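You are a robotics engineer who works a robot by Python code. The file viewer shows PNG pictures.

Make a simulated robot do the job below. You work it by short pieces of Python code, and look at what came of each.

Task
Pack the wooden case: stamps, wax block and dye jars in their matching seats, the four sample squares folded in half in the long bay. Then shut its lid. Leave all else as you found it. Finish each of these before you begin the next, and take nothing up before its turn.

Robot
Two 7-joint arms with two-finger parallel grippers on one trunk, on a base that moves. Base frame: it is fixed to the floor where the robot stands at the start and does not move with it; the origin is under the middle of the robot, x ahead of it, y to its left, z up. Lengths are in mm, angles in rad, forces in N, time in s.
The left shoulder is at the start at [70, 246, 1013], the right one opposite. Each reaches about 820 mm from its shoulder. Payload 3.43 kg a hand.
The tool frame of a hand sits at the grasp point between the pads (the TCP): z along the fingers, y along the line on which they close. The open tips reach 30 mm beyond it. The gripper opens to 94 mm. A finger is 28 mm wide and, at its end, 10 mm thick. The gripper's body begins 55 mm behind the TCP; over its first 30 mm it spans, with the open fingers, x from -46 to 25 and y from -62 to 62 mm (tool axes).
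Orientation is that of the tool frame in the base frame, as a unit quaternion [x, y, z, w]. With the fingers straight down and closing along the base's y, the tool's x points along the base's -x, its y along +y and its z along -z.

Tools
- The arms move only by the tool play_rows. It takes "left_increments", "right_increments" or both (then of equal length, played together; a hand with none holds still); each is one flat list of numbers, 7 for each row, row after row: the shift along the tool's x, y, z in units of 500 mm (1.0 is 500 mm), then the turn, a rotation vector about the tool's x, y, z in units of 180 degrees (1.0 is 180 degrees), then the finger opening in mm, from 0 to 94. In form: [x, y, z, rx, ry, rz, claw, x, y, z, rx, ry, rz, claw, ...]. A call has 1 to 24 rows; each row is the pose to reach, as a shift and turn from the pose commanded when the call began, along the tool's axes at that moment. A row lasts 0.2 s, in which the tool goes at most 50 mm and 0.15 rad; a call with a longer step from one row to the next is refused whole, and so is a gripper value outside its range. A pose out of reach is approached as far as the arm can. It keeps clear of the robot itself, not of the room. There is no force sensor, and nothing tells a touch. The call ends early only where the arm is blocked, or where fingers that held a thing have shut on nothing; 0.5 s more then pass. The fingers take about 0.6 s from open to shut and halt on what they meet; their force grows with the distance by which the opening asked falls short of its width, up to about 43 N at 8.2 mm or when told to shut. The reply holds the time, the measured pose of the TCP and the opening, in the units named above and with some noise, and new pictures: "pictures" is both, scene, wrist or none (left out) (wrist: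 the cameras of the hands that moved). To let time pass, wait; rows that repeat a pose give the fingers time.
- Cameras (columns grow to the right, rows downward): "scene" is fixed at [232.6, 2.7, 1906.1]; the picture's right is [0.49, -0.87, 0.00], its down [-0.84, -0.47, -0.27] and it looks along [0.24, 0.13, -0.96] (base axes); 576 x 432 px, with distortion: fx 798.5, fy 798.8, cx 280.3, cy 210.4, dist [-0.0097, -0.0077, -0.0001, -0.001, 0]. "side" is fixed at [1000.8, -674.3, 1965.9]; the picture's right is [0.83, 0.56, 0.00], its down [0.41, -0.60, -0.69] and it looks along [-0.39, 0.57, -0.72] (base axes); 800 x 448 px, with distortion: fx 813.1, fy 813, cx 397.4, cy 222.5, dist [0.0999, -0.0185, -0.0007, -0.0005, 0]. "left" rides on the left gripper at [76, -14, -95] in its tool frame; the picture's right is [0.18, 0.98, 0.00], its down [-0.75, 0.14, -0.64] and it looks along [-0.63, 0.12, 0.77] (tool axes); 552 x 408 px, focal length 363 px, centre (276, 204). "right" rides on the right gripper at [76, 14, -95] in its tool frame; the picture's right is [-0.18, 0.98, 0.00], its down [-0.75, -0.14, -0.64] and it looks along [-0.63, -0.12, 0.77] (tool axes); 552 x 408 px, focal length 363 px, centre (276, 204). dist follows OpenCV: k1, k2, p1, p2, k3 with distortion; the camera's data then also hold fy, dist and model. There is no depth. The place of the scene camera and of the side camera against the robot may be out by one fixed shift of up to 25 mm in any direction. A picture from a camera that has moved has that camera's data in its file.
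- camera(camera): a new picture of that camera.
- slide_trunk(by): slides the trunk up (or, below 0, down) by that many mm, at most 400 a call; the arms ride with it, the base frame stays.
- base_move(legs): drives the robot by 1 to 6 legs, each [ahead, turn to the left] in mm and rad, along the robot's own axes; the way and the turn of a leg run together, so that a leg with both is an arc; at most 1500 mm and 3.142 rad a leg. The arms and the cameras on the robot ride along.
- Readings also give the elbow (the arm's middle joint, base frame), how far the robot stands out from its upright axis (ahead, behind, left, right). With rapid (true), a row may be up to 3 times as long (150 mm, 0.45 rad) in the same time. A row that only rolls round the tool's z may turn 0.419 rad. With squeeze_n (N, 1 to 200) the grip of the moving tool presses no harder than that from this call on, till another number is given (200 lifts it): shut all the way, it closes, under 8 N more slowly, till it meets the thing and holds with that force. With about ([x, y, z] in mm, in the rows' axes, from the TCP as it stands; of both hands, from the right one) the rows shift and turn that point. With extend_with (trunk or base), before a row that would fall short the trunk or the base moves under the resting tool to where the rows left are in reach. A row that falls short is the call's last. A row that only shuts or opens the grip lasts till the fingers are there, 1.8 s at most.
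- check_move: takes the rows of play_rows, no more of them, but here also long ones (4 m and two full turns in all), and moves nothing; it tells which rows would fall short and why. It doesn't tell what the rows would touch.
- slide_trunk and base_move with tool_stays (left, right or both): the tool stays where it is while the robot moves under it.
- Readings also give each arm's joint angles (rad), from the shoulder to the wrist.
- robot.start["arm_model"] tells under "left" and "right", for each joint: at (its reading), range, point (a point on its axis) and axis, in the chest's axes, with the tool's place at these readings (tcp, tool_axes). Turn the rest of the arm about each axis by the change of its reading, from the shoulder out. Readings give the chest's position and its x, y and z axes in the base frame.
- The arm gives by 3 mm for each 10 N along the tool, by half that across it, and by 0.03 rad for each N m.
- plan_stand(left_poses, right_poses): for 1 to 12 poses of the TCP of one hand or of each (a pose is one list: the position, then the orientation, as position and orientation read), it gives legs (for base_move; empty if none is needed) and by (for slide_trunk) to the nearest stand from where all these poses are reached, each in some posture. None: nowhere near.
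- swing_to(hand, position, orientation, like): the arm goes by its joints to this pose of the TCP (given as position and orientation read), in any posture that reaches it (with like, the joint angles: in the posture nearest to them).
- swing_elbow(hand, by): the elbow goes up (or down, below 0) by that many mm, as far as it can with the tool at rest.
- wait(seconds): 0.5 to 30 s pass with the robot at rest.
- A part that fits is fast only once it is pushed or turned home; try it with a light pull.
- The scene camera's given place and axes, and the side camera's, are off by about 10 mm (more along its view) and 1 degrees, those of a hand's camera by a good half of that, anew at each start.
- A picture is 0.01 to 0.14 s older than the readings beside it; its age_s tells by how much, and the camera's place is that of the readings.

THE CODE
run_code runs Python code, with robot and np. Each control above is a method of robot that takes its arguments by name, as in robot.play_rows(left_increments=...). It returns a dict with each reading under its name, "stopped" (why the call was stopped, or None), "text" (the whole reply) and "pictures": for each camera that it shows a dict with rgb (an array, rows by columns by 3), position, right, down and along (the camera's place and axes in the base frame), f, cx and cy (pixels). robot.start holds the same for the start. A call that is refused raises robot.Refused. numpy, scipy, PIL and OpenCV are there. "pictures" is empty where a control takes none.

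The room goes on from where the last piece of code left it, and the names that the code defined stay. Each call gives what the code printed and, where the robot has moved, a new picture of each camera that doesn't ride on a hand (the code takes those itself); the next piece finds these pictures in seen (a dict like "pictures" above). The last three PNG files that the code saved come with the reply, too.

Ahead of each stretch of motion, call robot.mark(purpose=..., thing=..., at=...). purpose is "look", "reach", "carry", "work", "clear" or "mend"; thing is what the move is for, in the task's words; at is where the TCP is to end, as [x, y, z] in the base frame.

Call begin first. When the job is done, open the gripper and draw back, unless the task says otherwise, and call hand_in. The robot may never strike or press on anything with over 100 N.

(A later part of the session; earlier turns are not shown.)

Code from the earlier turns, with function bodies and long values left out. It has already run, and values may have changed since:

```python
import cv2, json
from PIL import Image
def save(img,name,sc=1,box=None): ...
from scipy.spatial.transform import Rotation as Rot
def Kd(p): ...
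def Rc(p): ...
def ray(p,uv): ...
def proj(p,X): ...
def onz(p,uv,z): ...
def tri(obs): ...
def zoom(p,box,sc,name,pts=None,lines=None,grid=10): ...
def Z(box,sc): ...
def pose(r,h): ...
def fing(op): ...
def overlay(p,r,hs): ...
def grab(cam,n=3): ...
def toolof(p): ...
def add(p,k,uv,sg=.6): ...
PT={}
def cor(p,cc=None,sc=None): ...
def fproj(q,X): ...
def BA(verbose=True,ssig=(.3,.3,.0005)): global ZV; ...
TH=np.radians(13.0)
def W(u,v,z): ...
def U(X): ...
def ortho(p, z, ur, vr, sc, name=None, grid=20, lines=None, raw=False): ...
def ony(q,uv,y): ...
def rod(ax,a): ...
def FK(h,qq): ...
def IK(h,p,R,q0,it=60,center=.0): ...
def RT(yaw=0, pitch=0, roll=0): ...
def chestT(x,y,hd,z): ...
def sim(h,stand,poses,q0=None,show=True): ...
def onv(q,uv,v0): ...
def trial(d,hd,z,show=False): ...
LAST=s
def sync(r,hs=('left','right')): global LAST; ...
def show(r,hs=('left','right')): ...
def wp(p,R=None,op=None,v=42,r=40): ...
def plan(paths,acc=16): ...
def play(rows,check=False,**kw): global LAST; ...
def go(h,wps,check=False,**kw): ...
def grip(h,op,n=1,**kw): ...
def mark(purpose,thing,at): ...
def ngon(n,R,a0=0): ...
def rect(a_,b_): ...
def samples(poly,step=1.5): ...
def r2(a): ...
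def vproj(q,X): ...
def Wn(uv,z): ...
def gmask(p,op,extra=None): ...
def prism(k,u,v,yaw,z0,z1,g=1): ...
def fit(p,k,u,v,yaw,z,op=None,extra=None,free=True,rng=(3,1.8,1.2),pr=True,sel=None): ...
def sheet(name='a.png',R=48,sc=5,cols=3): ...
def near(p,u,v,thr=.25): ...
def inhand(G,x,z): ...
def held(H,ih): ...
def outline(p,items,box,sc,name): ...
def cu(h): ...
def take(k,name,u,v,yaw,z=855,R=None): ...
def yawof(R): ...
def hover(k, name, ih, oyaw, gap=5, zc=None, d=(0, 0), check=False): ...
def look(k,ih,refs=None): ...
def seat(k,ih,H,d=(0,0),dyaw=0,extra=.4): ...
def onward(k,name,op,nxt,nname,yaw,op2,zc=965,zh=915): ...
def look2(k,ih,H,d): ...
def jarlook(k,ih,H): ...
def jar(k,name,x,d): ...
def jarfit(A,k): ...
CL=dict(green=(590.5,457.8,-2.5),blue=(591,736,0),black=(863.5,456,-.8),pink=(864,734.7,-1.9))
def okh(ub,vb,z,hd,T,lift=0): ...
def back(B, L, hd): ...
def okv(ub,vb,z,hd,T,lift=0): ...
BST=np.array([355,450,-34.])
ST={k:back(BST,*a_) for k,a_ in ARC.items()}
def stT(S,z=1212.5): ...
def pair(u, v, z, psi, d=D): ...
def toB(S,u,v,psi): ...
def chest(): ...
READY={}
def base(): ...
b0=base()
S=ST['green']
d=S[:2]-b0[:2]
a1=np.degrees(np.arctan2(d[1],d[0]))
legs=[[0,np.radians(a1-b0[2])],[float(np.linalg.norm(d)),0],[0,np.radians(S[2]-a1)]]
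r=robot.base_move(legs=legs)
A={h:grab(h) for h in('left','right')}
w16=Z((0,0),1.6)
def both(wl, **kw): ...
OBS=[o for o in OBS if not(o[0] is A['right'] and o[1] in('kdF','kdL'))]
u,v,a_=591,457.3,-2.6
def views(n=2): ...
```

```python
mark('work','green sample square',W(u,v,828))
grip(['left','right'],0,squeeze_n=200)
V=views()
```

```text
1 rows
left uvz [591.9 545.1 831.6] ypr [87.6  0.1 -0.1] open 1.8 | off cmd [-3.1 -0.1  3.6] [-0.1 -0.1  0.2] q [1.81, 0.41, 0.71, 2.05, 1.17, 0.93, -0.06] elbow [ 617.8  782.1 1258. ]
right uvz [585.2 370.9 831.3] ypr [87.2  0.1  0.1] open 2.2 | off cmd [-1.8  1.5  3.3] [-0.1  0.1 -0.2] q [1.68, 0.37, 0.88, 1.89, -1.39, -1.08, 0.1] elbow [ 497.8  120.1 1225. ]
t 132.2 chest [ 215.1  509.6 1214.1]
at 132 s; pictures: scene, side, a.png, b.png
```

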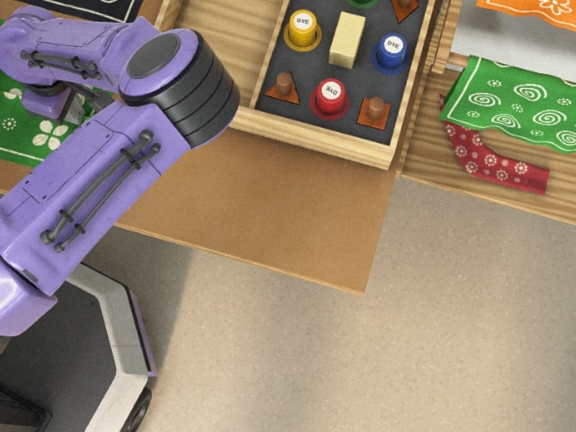

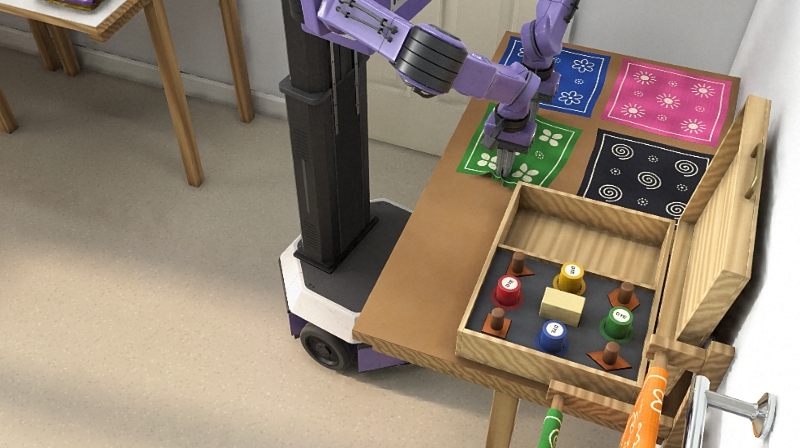

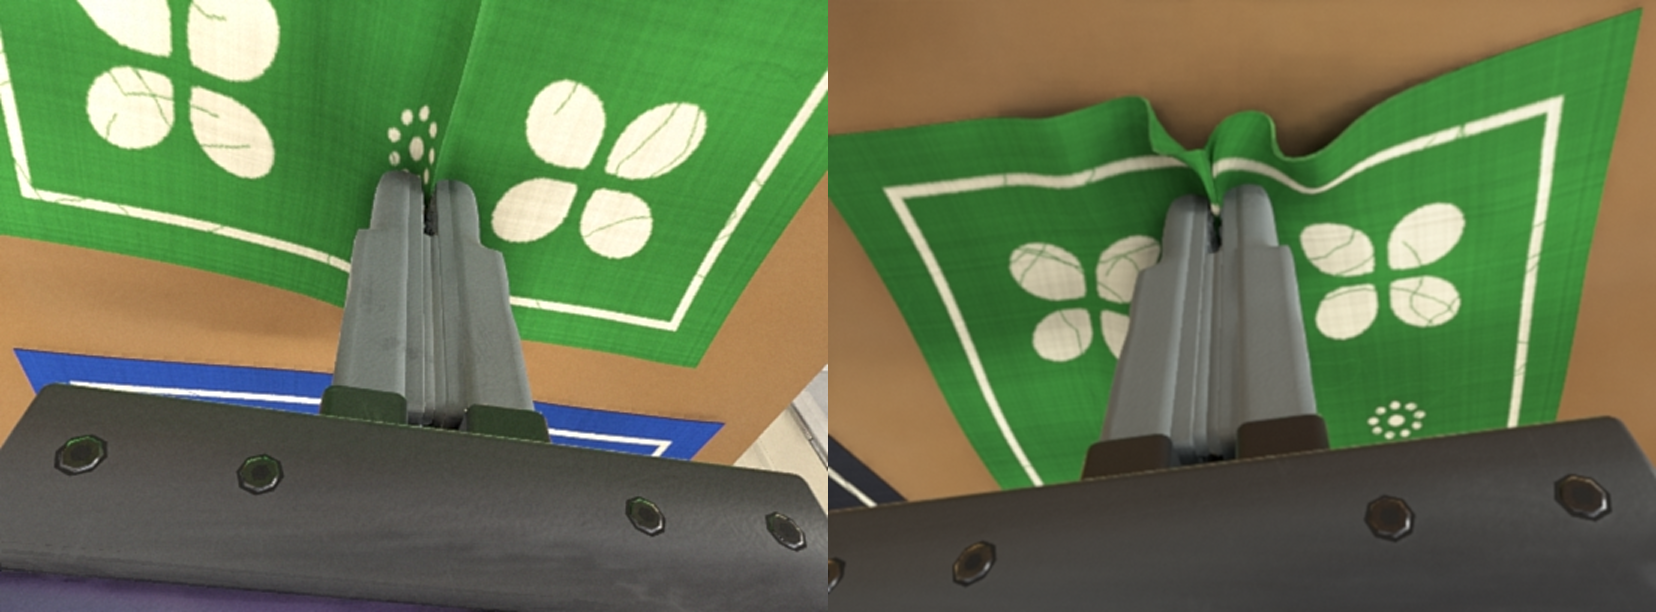

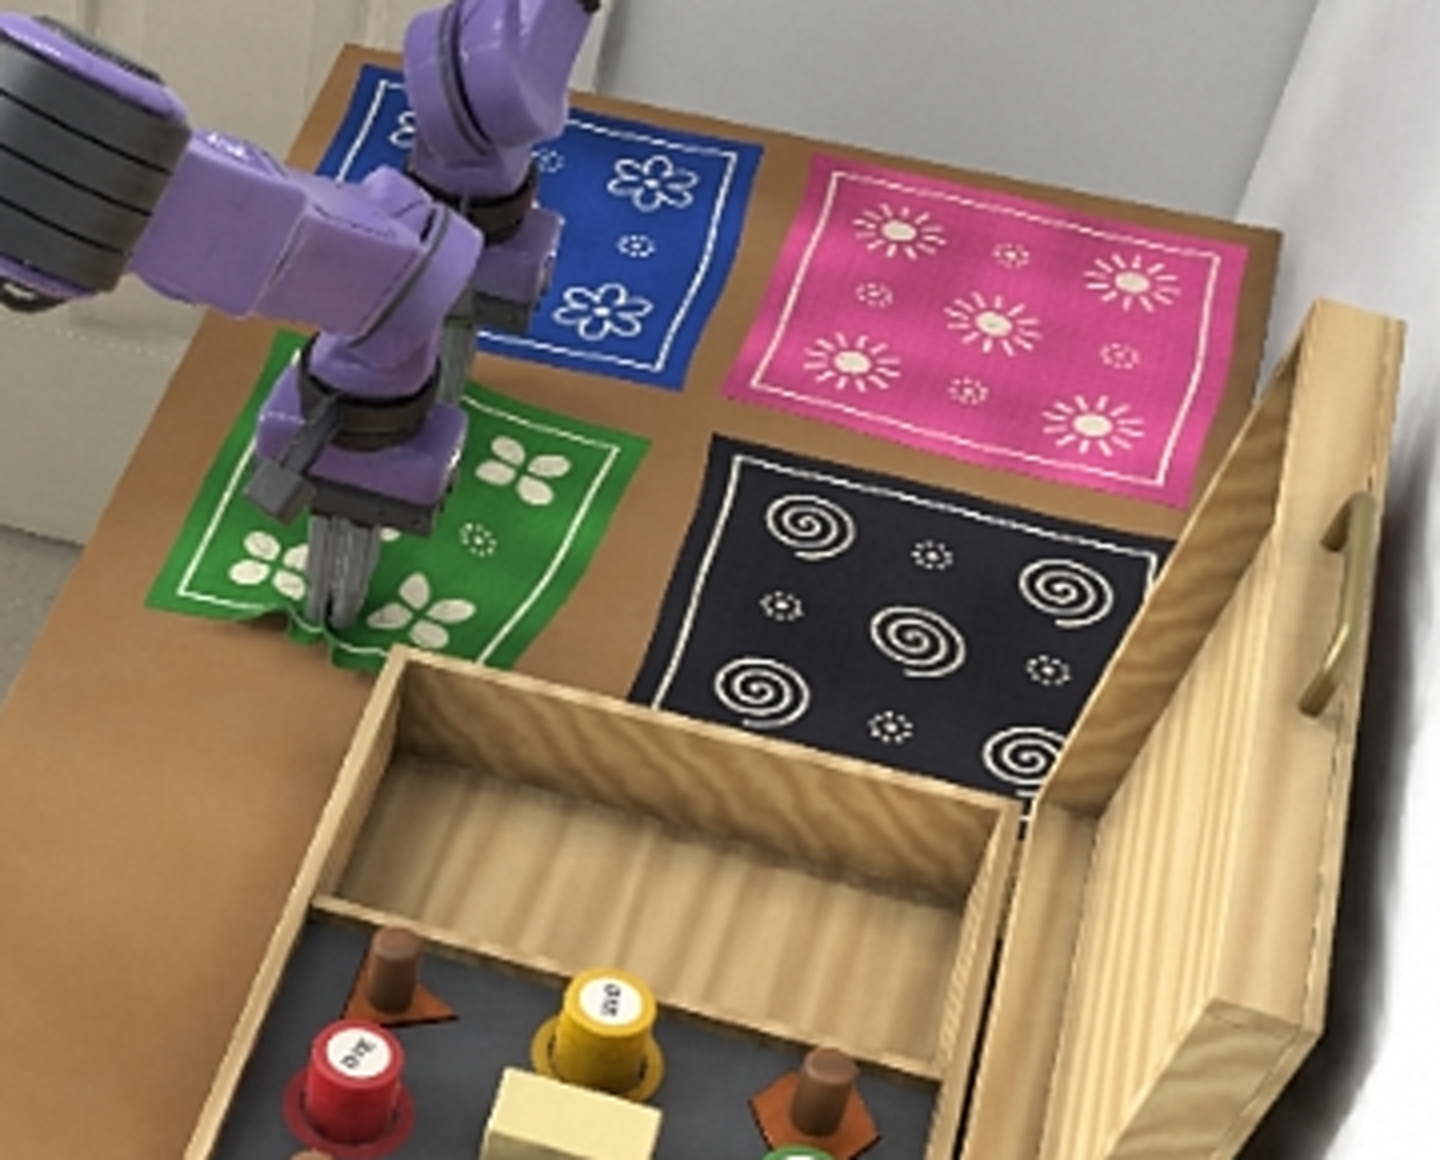

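```python
def fwd(b,L,dh):
    ch=L*np.sinc(np.radians(dh)/2/np.pi); m=np.radians(b[2]+dh/2); return np.array([b[0]+ch*np.cos(m),b[1]+ch*np.sin(m),b[2]+dh])
def arcto(b,T):
    dh=T[2]-b[2]; m=np.radians(b[2]+dh/2); ch=(np.array(T[:2])-b[:2])@[np.cos(m),np.sin(m)]; return ch/np.sinc(np.radians(dh)/2/np.pi),dh
def carrypose(b,B2,u,v,psi):
    p=b[:2]+r2(b[2]-B2[2])@(np.array([u,v])-B2[:2]); return p[0],p[1],psi+b[2]-B2[2]
def pairnow():
    l,r_=cu('left'),cu('right'); m=(l+r_)/2; d=l-r_; return m[0],m[1],m[2],np.degrees(np.arctan2(d[1],d[0])),np.linalg.norm(d[:2])/2
def liftpath(ve=320,ze=985):
    b0=base(); L,dh=arcto(b0,BST); B2=fwd(b0,L,dh); u1,v1,p1=carrypose(b0,B2,780,ve,0); u0,v0,z0,p0,d0=pairnow()
    print('arc',round(L),round(dh,1),'B',B2,'to',round(u1),round(v1),round(p1))
    wl=[(pair(u0,v0,ze-12,p0),None,22,35)]
    for t in(.25,.5,.75,1): wl.append((pair(u0+(u1-u0)*t,v0+(v1-v0)*t,ze,p0+(p1-p0)*t),None,30,15))
    return wl,(L,dh)
wl,arc=liftpath()
r=both(wl,check=True)
if 'every row is in reach' in r['text']:
    mark('work','green sample square',(wl[-1][0]['left'][0]+wl[-1][0]['right'][0])/2); both(wl); V=views()
```

```text
arc 153 -23.0 B [355.6 451.4 -34. ] to 657 555 23
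20 rows: every row is in reach
20 rows
left uvz [737.7 589.4 985.3] ypr [22.7  0.1  0. ] open 1.8 | off cmd [-0.5  0.3  0.3] [-0.   0.1 -0.3] q [2.13, 0.62, 0.78, 1.81, 1.6, 1.27, -1.99] elbow [ 578.8  844.4 1325. ]
right uvz [576.3 519.9 985.1] ypr [23.1 -0.1  0.1] open 2.2 | off cmd [ 0.2 -0.3  0.1] [ 0.1 -0.1  0.1] q [2.15, -0.06, 1.03, 1.82, -0.74, -1.11, 1.26] elbow [ 491.8  249.8 1357. ]
t 136.9 chest [ 217.6  509.4 1212.2]
at 138 s; pictures: scene, side, a.png, b.png
```

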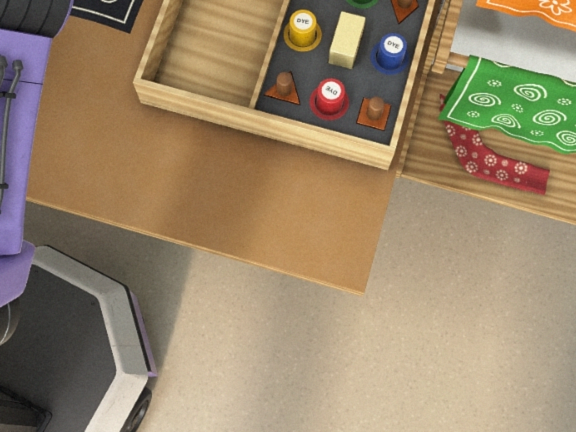

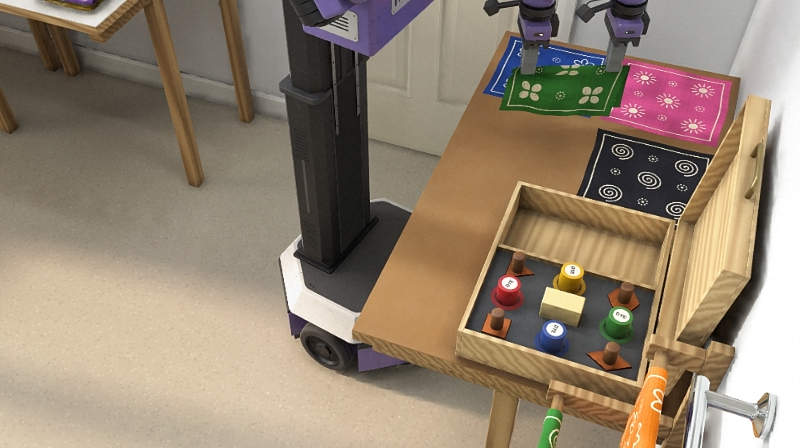

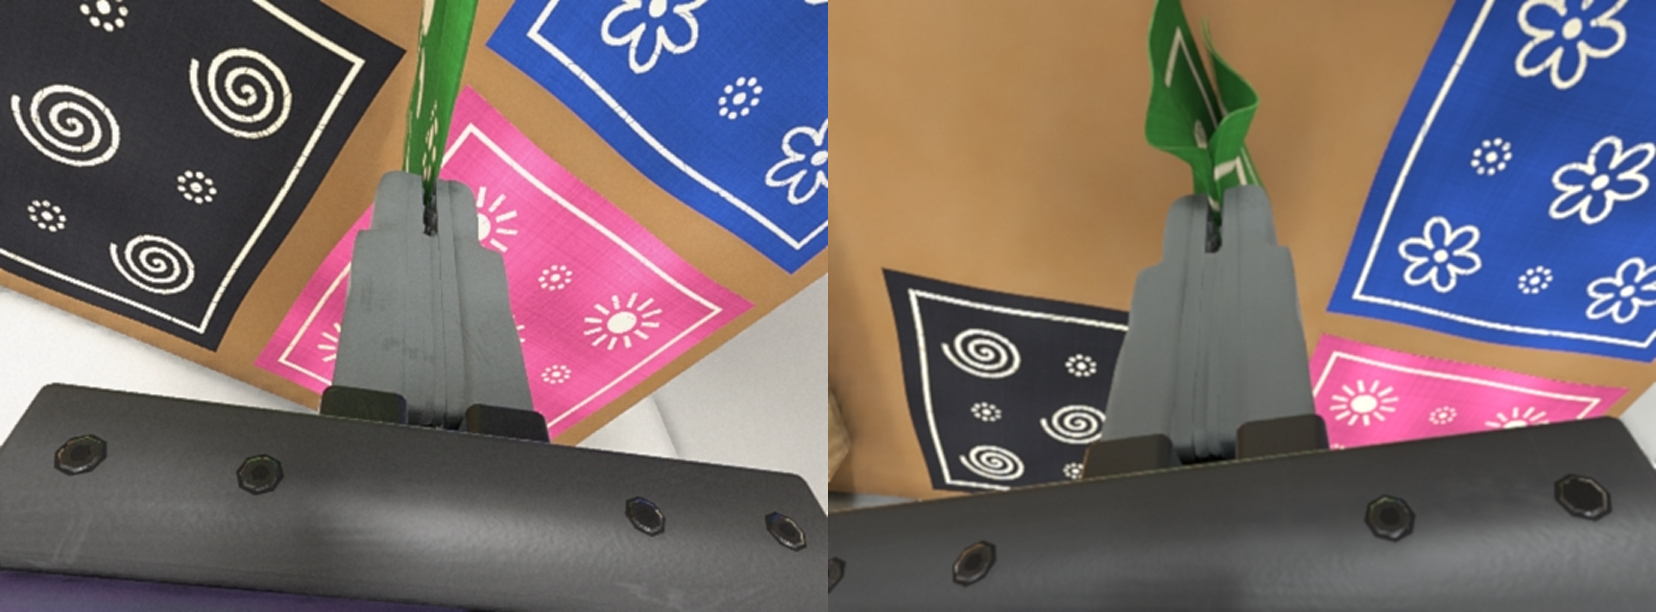

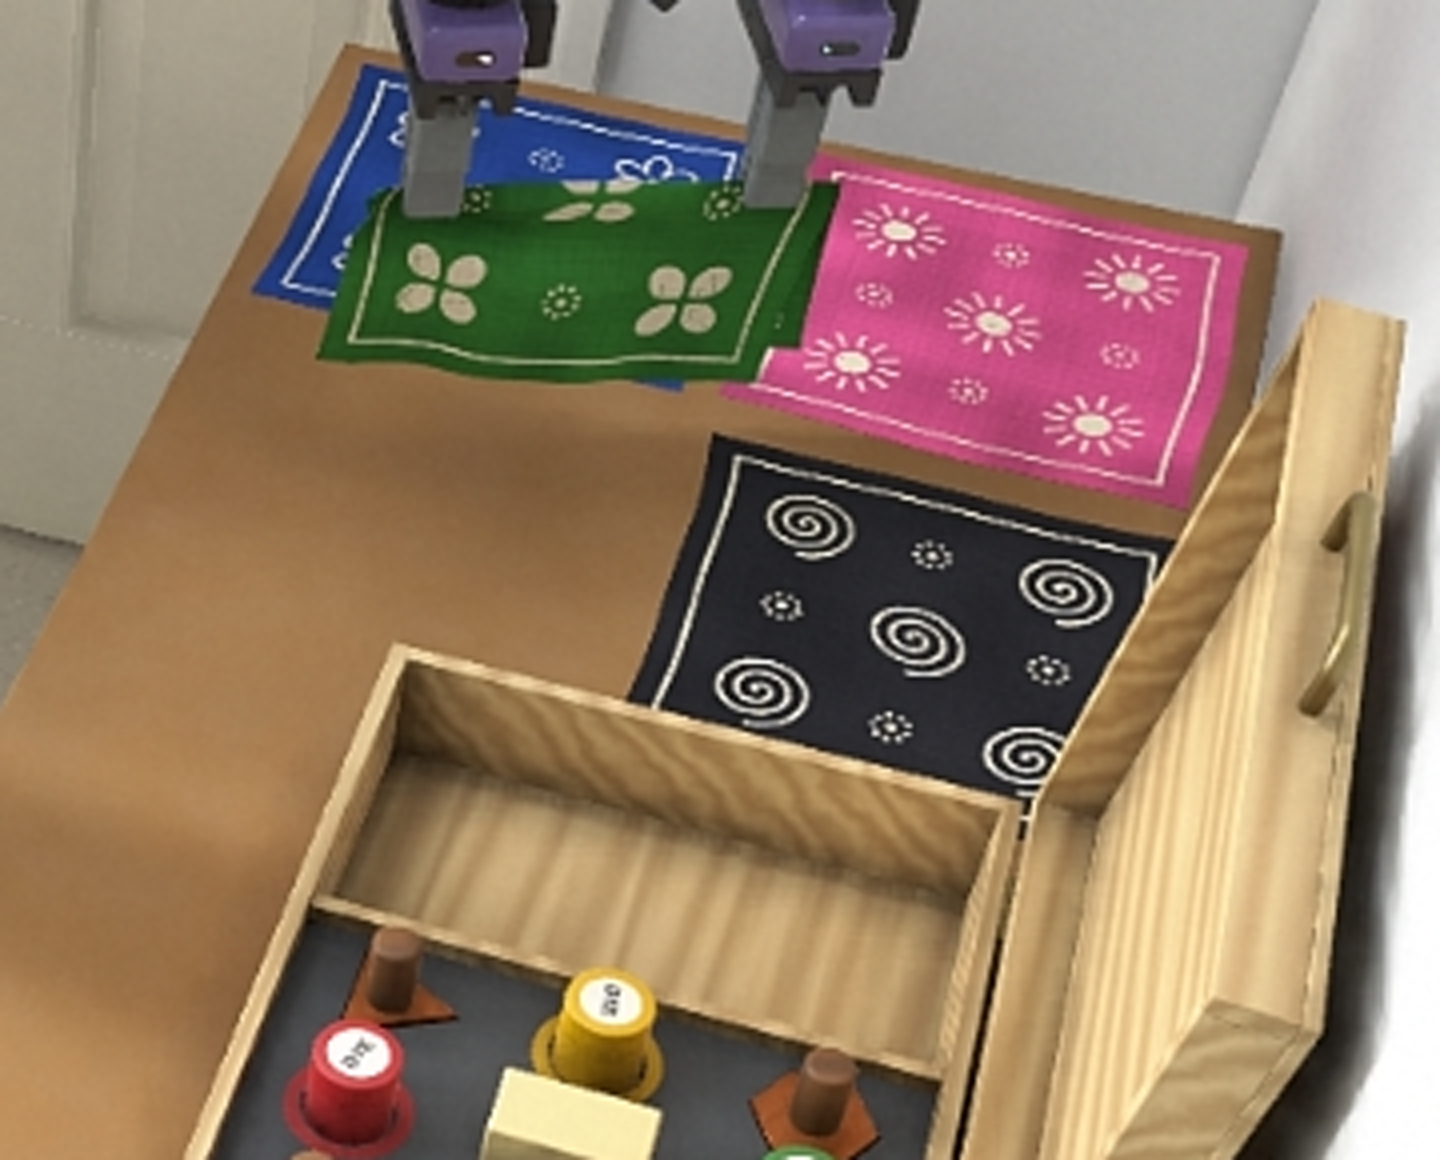

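```python
def drive(L,dh):
    r=robot.base_move(legs=[[float(L),float(np.radians(dh))]]); sync(r); show(r); print(base()); assert not r['stopped']
mark('carry','green sample square',W(780,320,985)); drive(*arc); print(pairnow()); V=views()
```

```text
left uvz [867.5 319.8 985.4] ypr [-0.3  0.1  0. ] open 1.9 | off cmd [0. 0. 0.] [0. 0. 0.] q [2.12, 0.62, 0.78, 1.81, 1.6, 1.27, -1.99] elbow [ 822.8  616.7 1325. ]
right uvz [691.4 320.6 985.5] ypr [-0.4  0.  -0.1] open 2.2 | off cmd [0. 0. 0.] [0. 0. 0.] q [2.15, -0.07, 1.03, 1.82, -0.73, -1.11, 1.26] elbow [ 507.7  105.5 1358. ]
t 140.0 chest [ 357.7  452.2 1212.2]
[357.7 452.2 -34.2]
(np.float64(779.4493498183754), np.float64(320.1679302611551), np.float64(985.45), np.float64(-0.26642668214515475), np.float64(88.01467207233115))
at 141 s; pictures: scene, side, a.png, b.png
```

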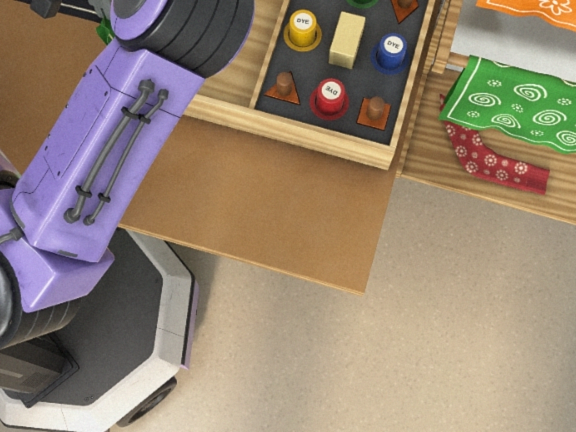

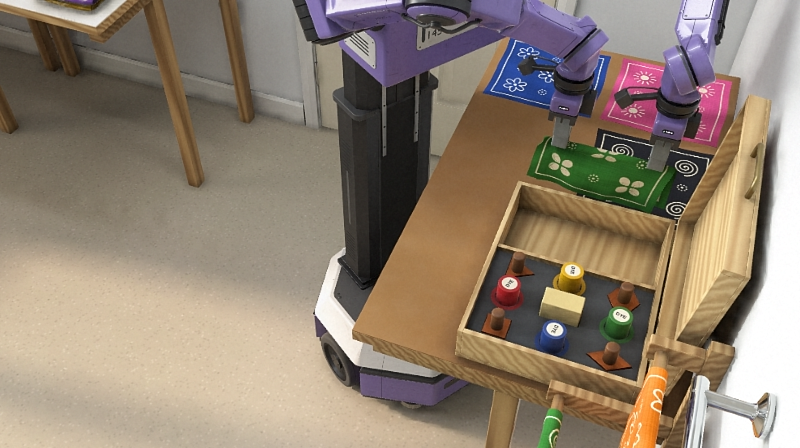

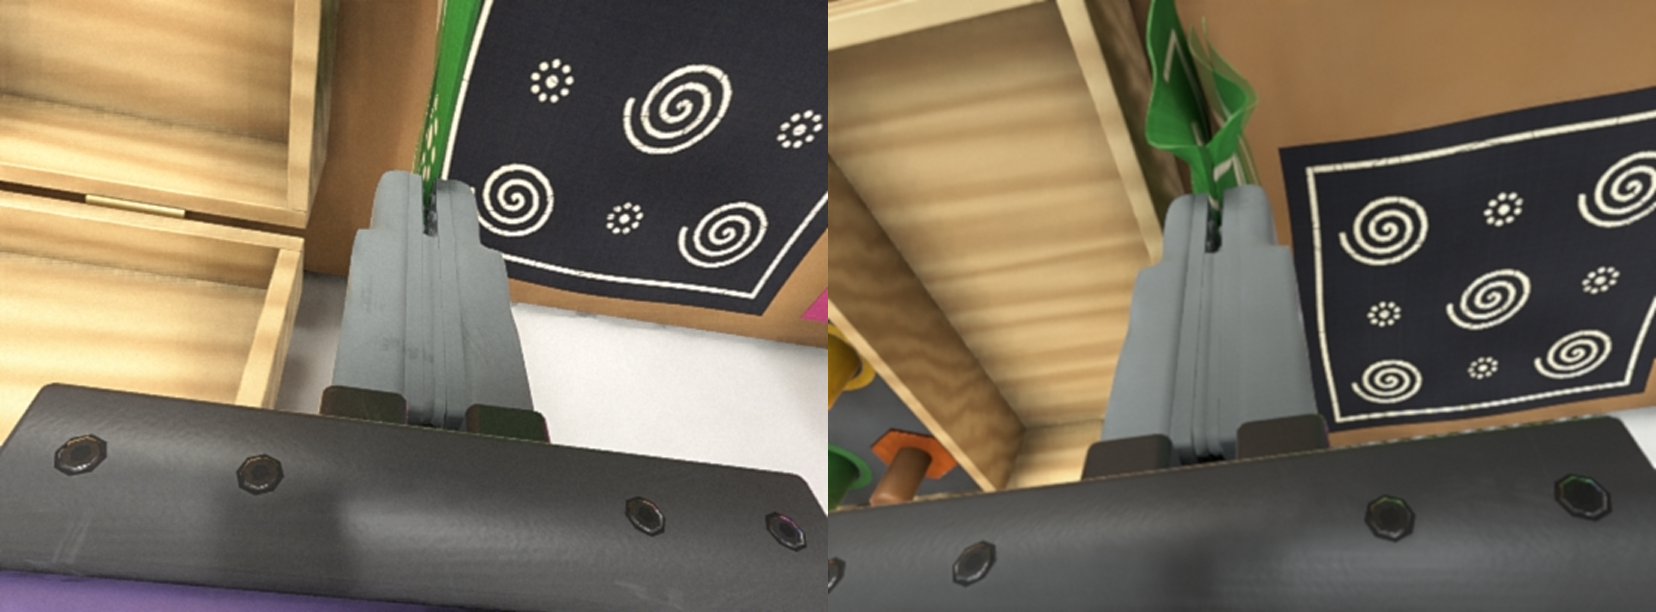

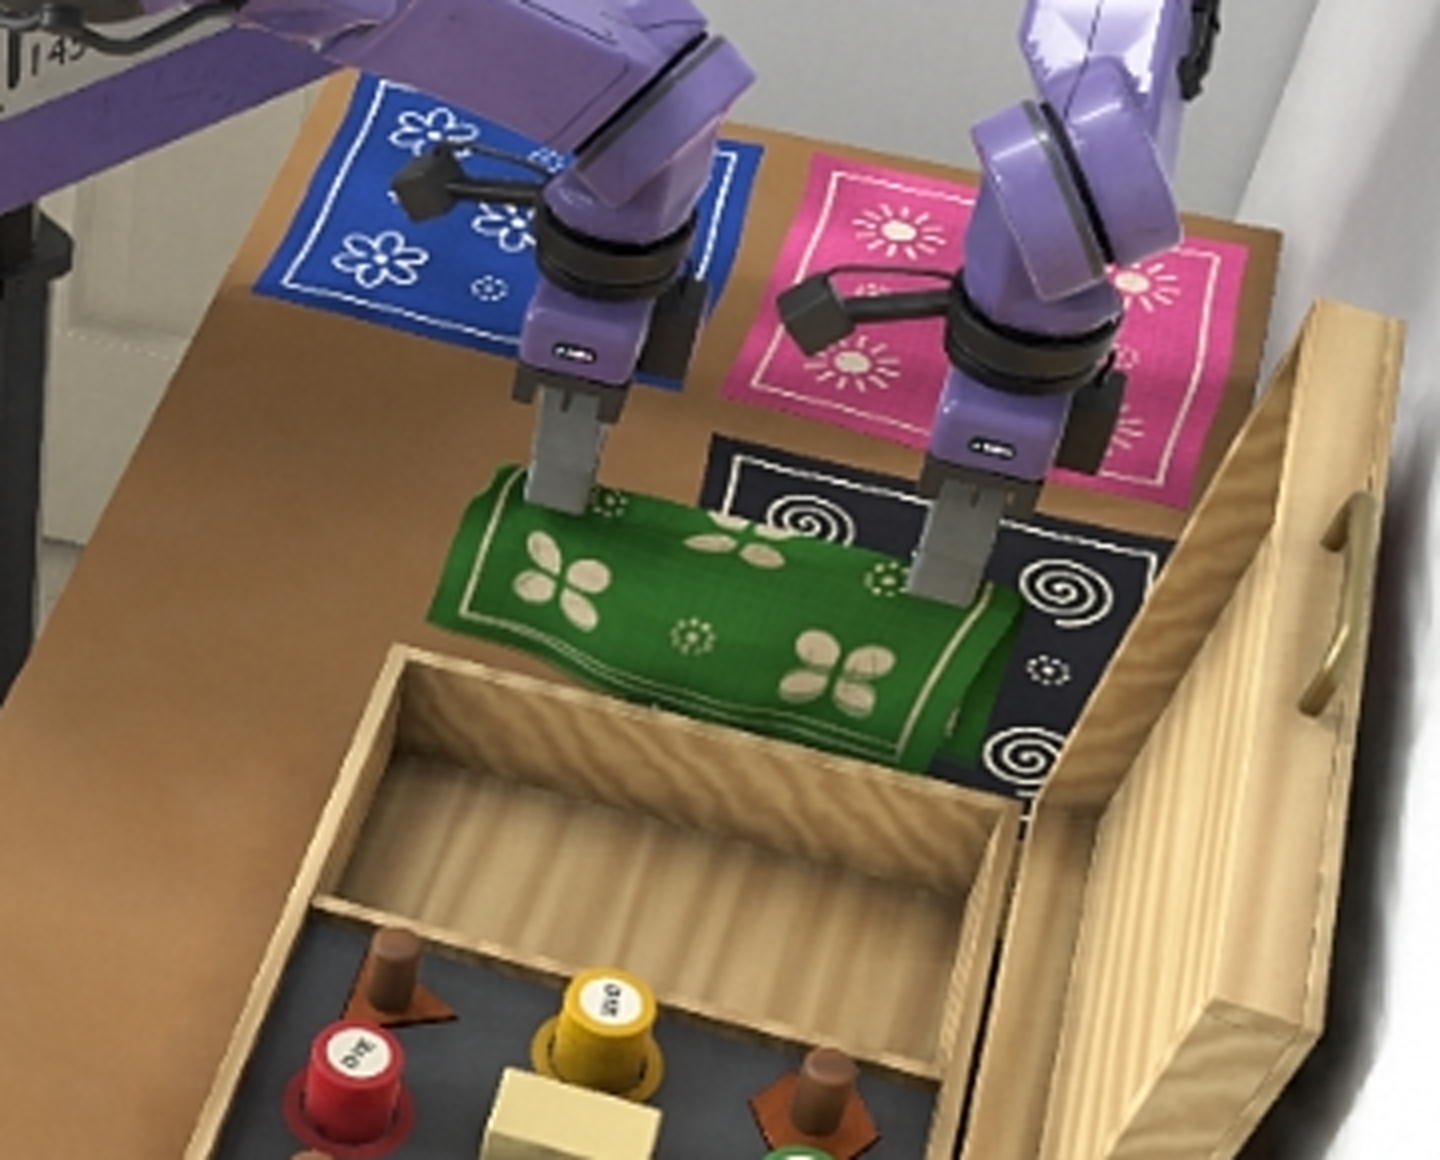

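```python
sz=Z((420,20),4); w15=Z((0,0),1.5)
print('cloth',onv(cor(V['side']),[sz(427,620),sz(925,770),sz(975,765),sz(1020,597),sz(497,465),sz(690,700)],318))
print('rear-left inner corner',U(onz(cor(V['left']),[w15(288,208)],872)),'front-left inner',U(onz(cor(V['right']),[w15(1058-828,8)],872)))
V=views()
def laypath(zf=850,vf=152,uc=780):
    return [(pair(uc,245,972,0),None,20,30),(pair(uc,185,915,0),None,16,25),(pair(uc,vf,zf+10,0),None,14,6),(pair(uc,vf,zf,0),None,10,0)]
both(laypath(),check=True);
c_,Rk=chest()
for h in('left','right'): sim(h,(c_,Rk),[(str(i),*w_[0][h]) for i,w_ in enumerate(laypath())],np.array(LAST[h+'_joint angles']))
```

```text
cloth [[640.7 318.  856.2]
 [885.2 318.  840.2]
 [905.7 318.  851.1]
 [899.9 318.  956.7]
 [660.9 318.  962. ]
 [772.3 318.  847.2]]
rear-left inner corner [[921.2 271.9 872. ]] front-left inner [[644.7 272.1 872. ]]
16 rows: every row is in reach
0        err   0.0 margin 0.80(j2) [1.98, 0.39, 0.87, 1.55, 1.66, 1.28, -2.0] elbow [ 820.   544.8 1305.3] reach 489
1        err   0.0 margin 0.58(j2) [1.78, 0.18, 0.9, 1.23, 1.68, 1.26, -2.04] elbow [ 807.1  479.6 1254. ] reach 545
2        err   0.0 margin 0.42(j2) [1.6, 0.02, 0.9, 0.94, 1.69, 1.25, -2.11] elbow [ 784.7  439.9 1201.4] reach 584
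3        err   0.0 margin 0.41(j2) [1.57, 0.01, 0.89, 0.91, 1.69, 1.24, -2.11] elbow [ 782.7  437.8 1194. ] reach 587
0        err   0.0 margin 0.51(j2) [2.12, 0.11, 0.94, 1.87, -0.81, -1.1, 1.13] elbow [ 485.    58.4 1349.2] reach 420
1        err   0.0 margin 0.59(j2) [2.0, 0.19, 0.82, 1.83, -0.96, -1.01, 1.01] elbow [ 481.3   29.  1314.8] reach 429
2        err   0.0 margin 0.61(j2) [1.88, 0.21, 0.74, 1.74, -1.07, -0.93, 0.94] elbow [ 485.9   17.6 1278.4] reach 449
3        err   0.0 margin 0.60(j2) [1.85, 0.2, 0.74, 1.72, -1.09, -0.91, 0.94] elbow [ 488.9   18.8 1271.8] reach 453
at 142 s; pictures: scene, side, a.png, b.png
```

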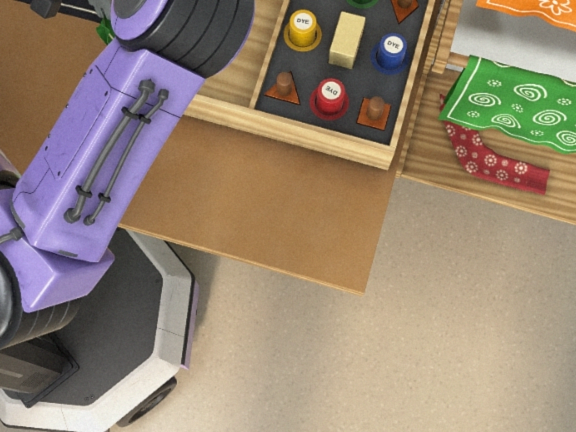

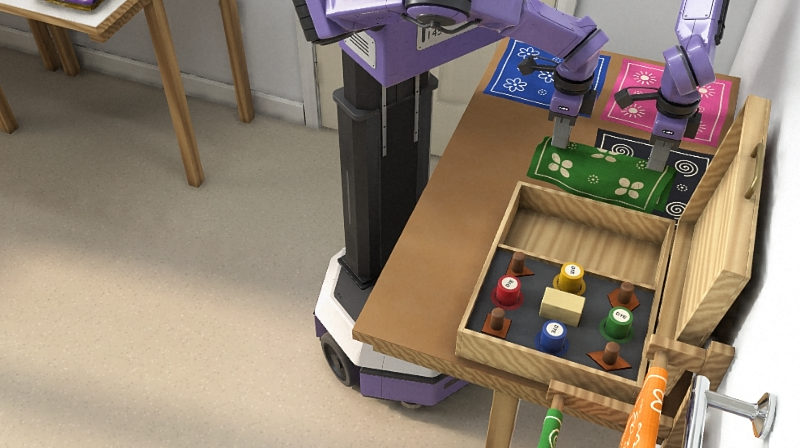

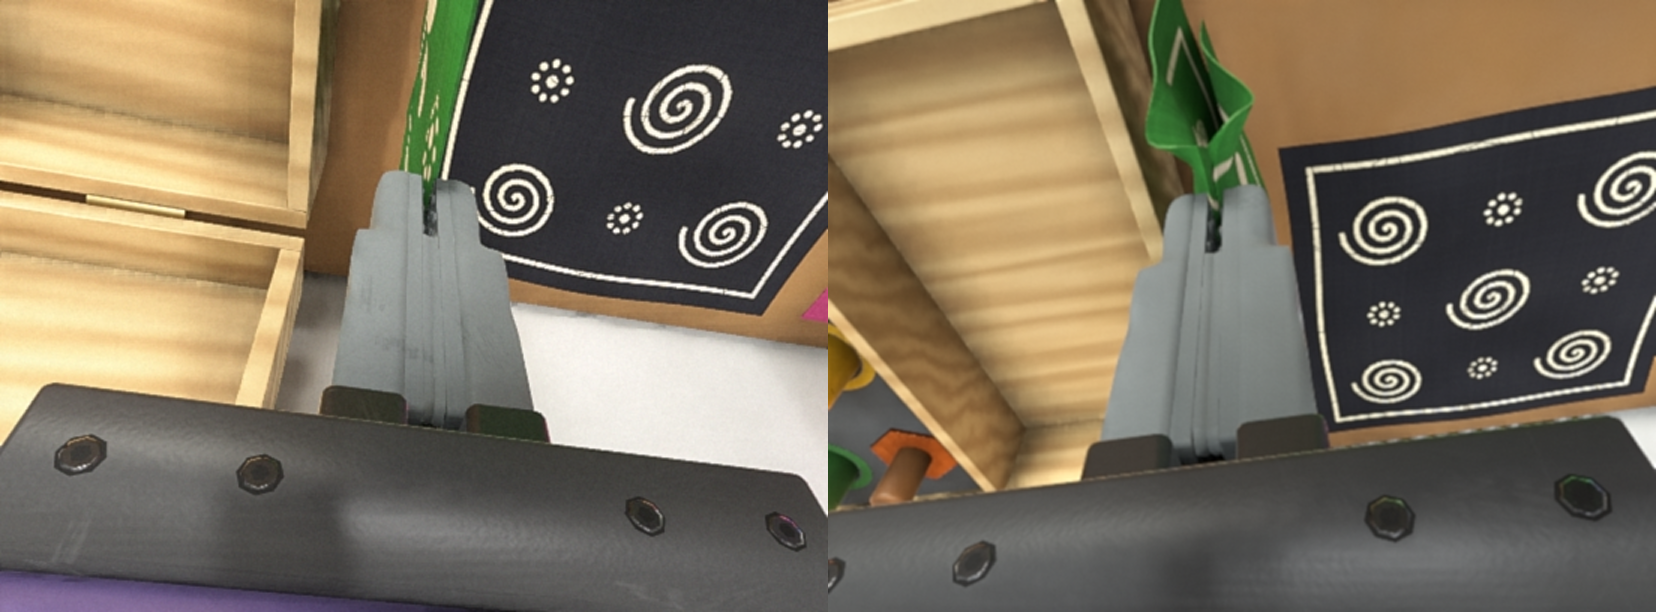

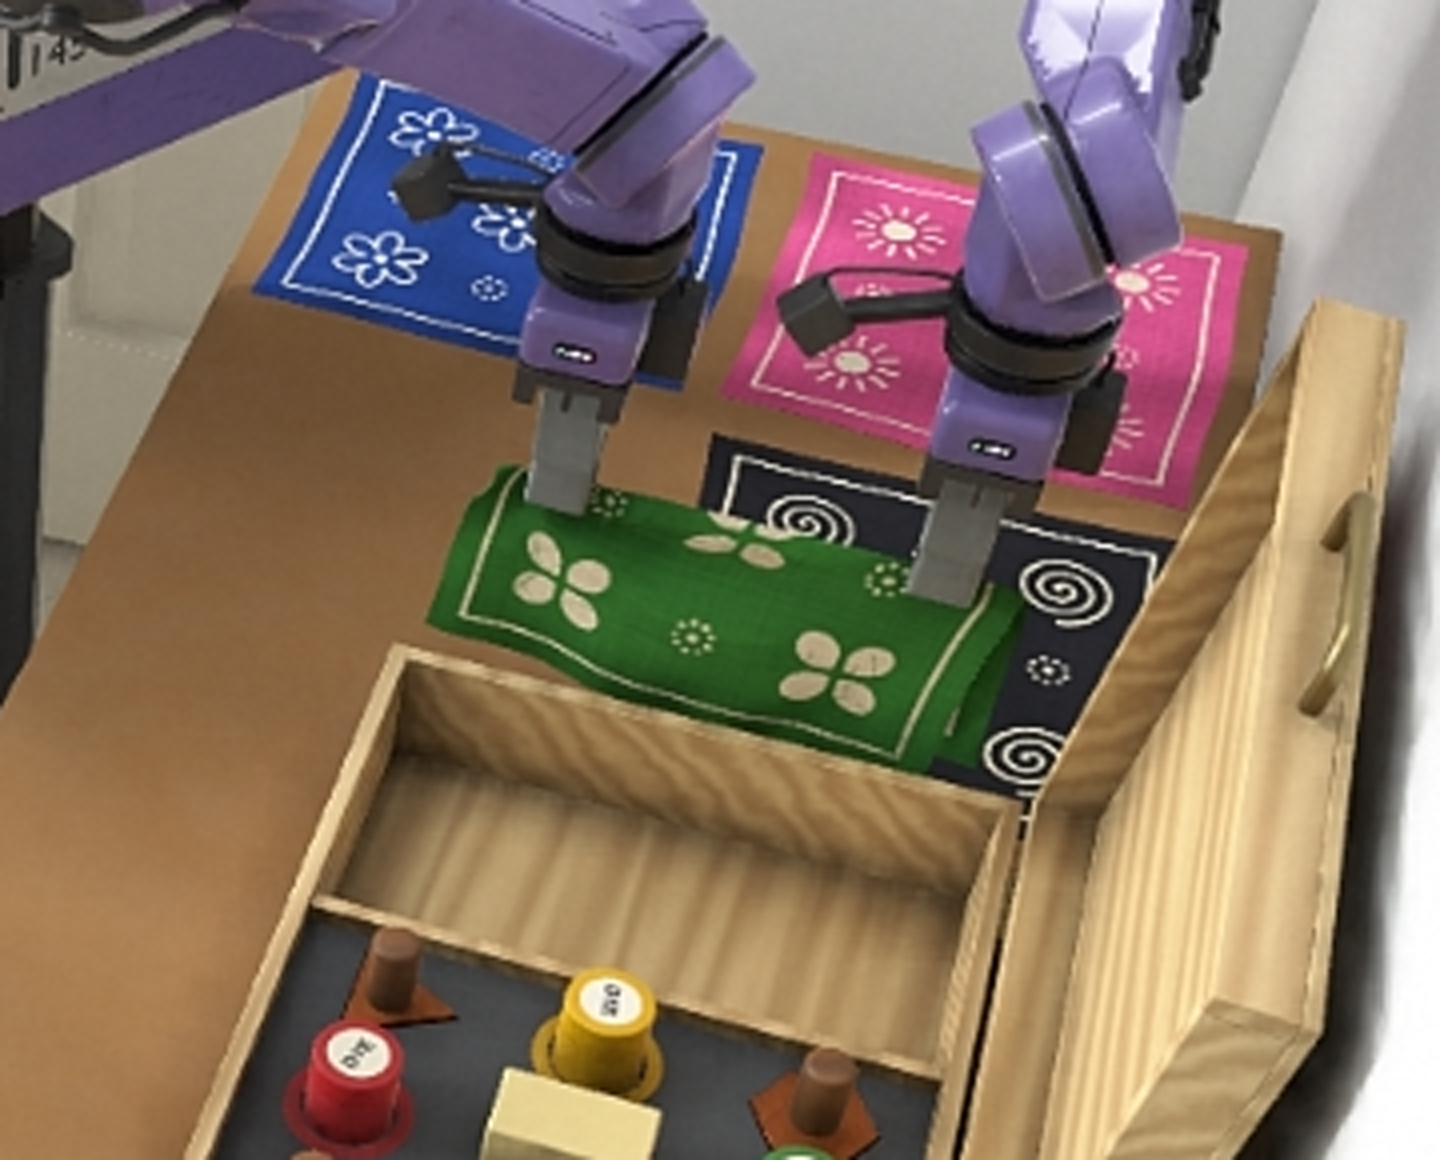

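```python
print('fingers in side view',onv(cor(V['side']),[sz(557,510),sz(941,600)],308))
wl=[(pair(787,290,982,0),None,20,15)]+laypath(847,150,787)
r=both(wl,check=True); assert 'every row is in reach' in r['text']
mark('carry','green sample square',W(787,150,847)); both(wl); V=views()
```

```text
fingers in side view [[693.1 308.  952.4]
 [867.8 308.  952.9]]
16 rows: every row is in reach
16 rows
left uvz [875.3 149.5 847.3] ypr [-0.3  0.2  0. ] open 1.9 | off cmd [ 0.3 -0.5  0.3] [-0.   0.2 -0.3] q [1.55, 0.0, 0.91, 0.85, 1.68, 1.26, -2.16] elbow [ 780.8  434.5 1187. ]
right uvz [699.6 149.6 847.8] ypr [ 0.1 -0.1 -0. ] open 2.2 | off cmd [ 0.6 -0.4  0.8] [ 0.  -0.1  0.1] q [1.84, 0.19, 0.74, 1.69, -1.07, -0.92, 0.92] elbow [ 492.1   19.8 1268. ]
t 145.7 chest [ 358.1  451.6 1212.2]
at 146 s; pictures: scene, side, a.png, b.png
```

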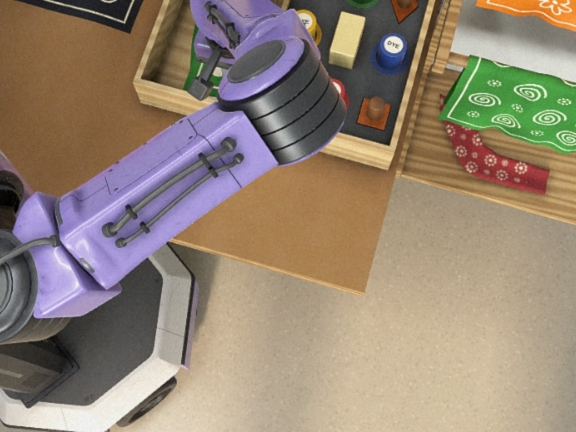

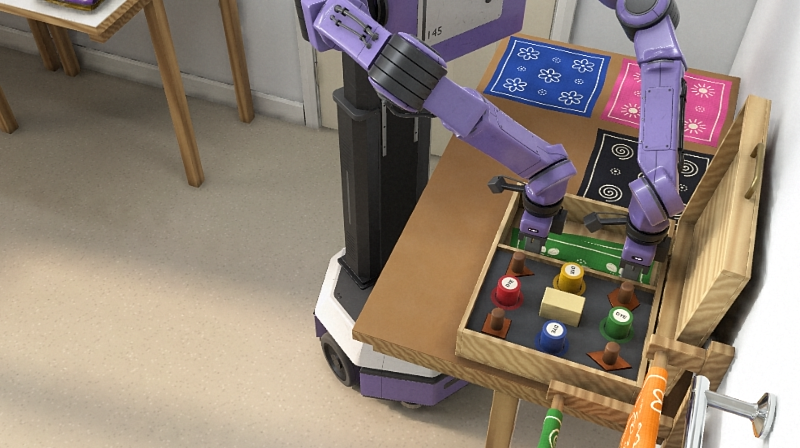

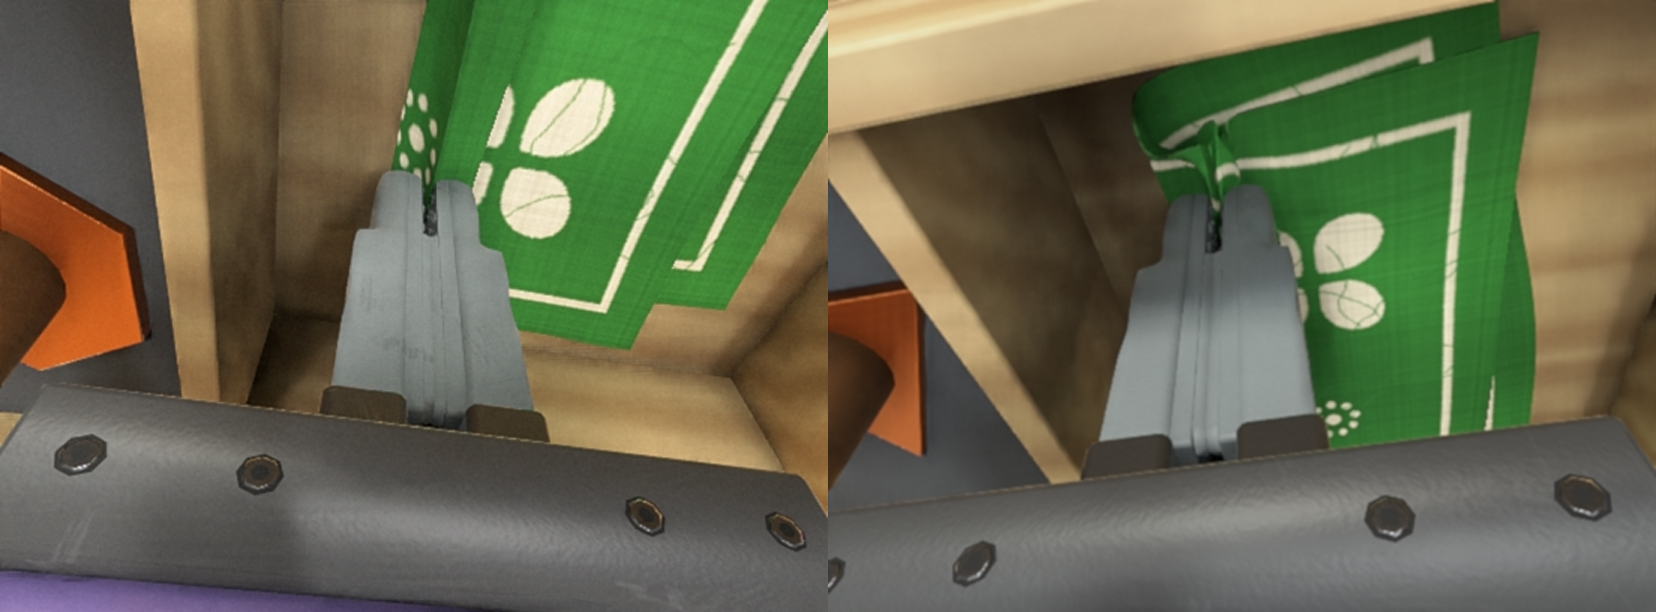

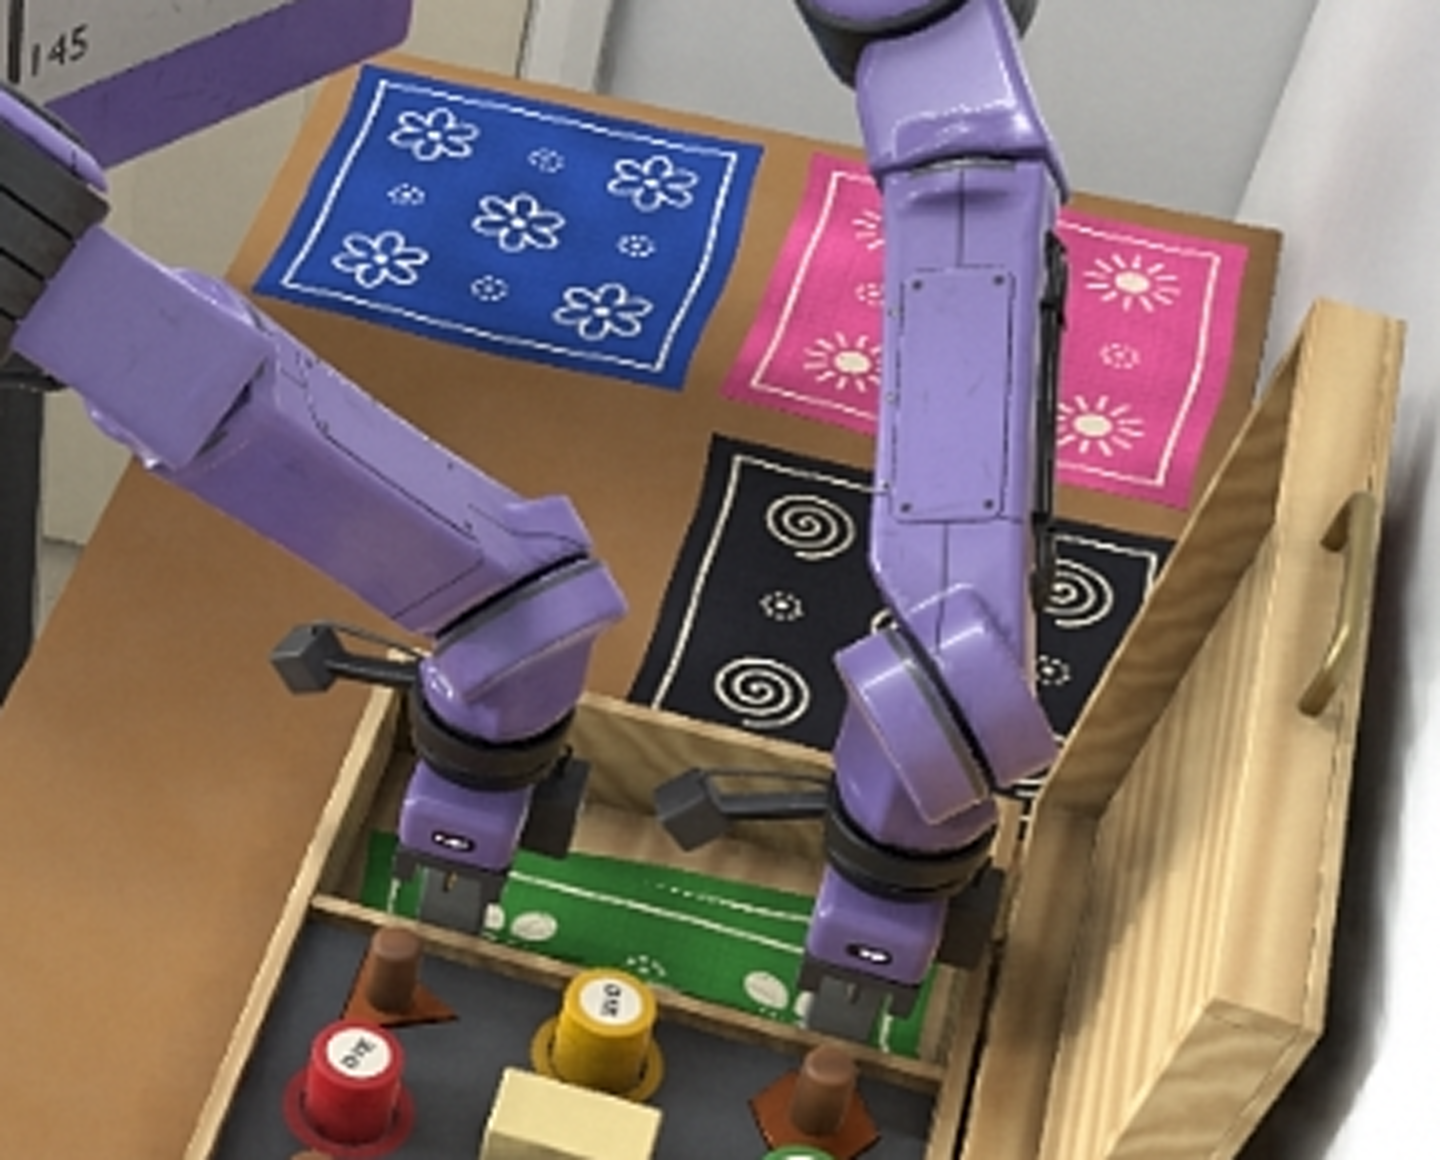

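```python
def bayview(V,z=811,name='c.png'):
    Image.fromarray(np.hstack([ortho(V[h],z,(630,935),(90,290),2.6) for h in V])).save(name)
bayview(V)
print(U(onz(cor(V['left']),[w15(632,348),w15(727,310)],811)),U(onz(cor(V['right']),[w15(1538-828,33),w15(1497-828,2)],811)))
```

```text
[[913.4 229.9 811. ]
 [892.2 251.8 811. ]] [[666.3 224.4 811. ]
 [658.6 215.1 811. ]]
at 146 s; pictures: c.png
```

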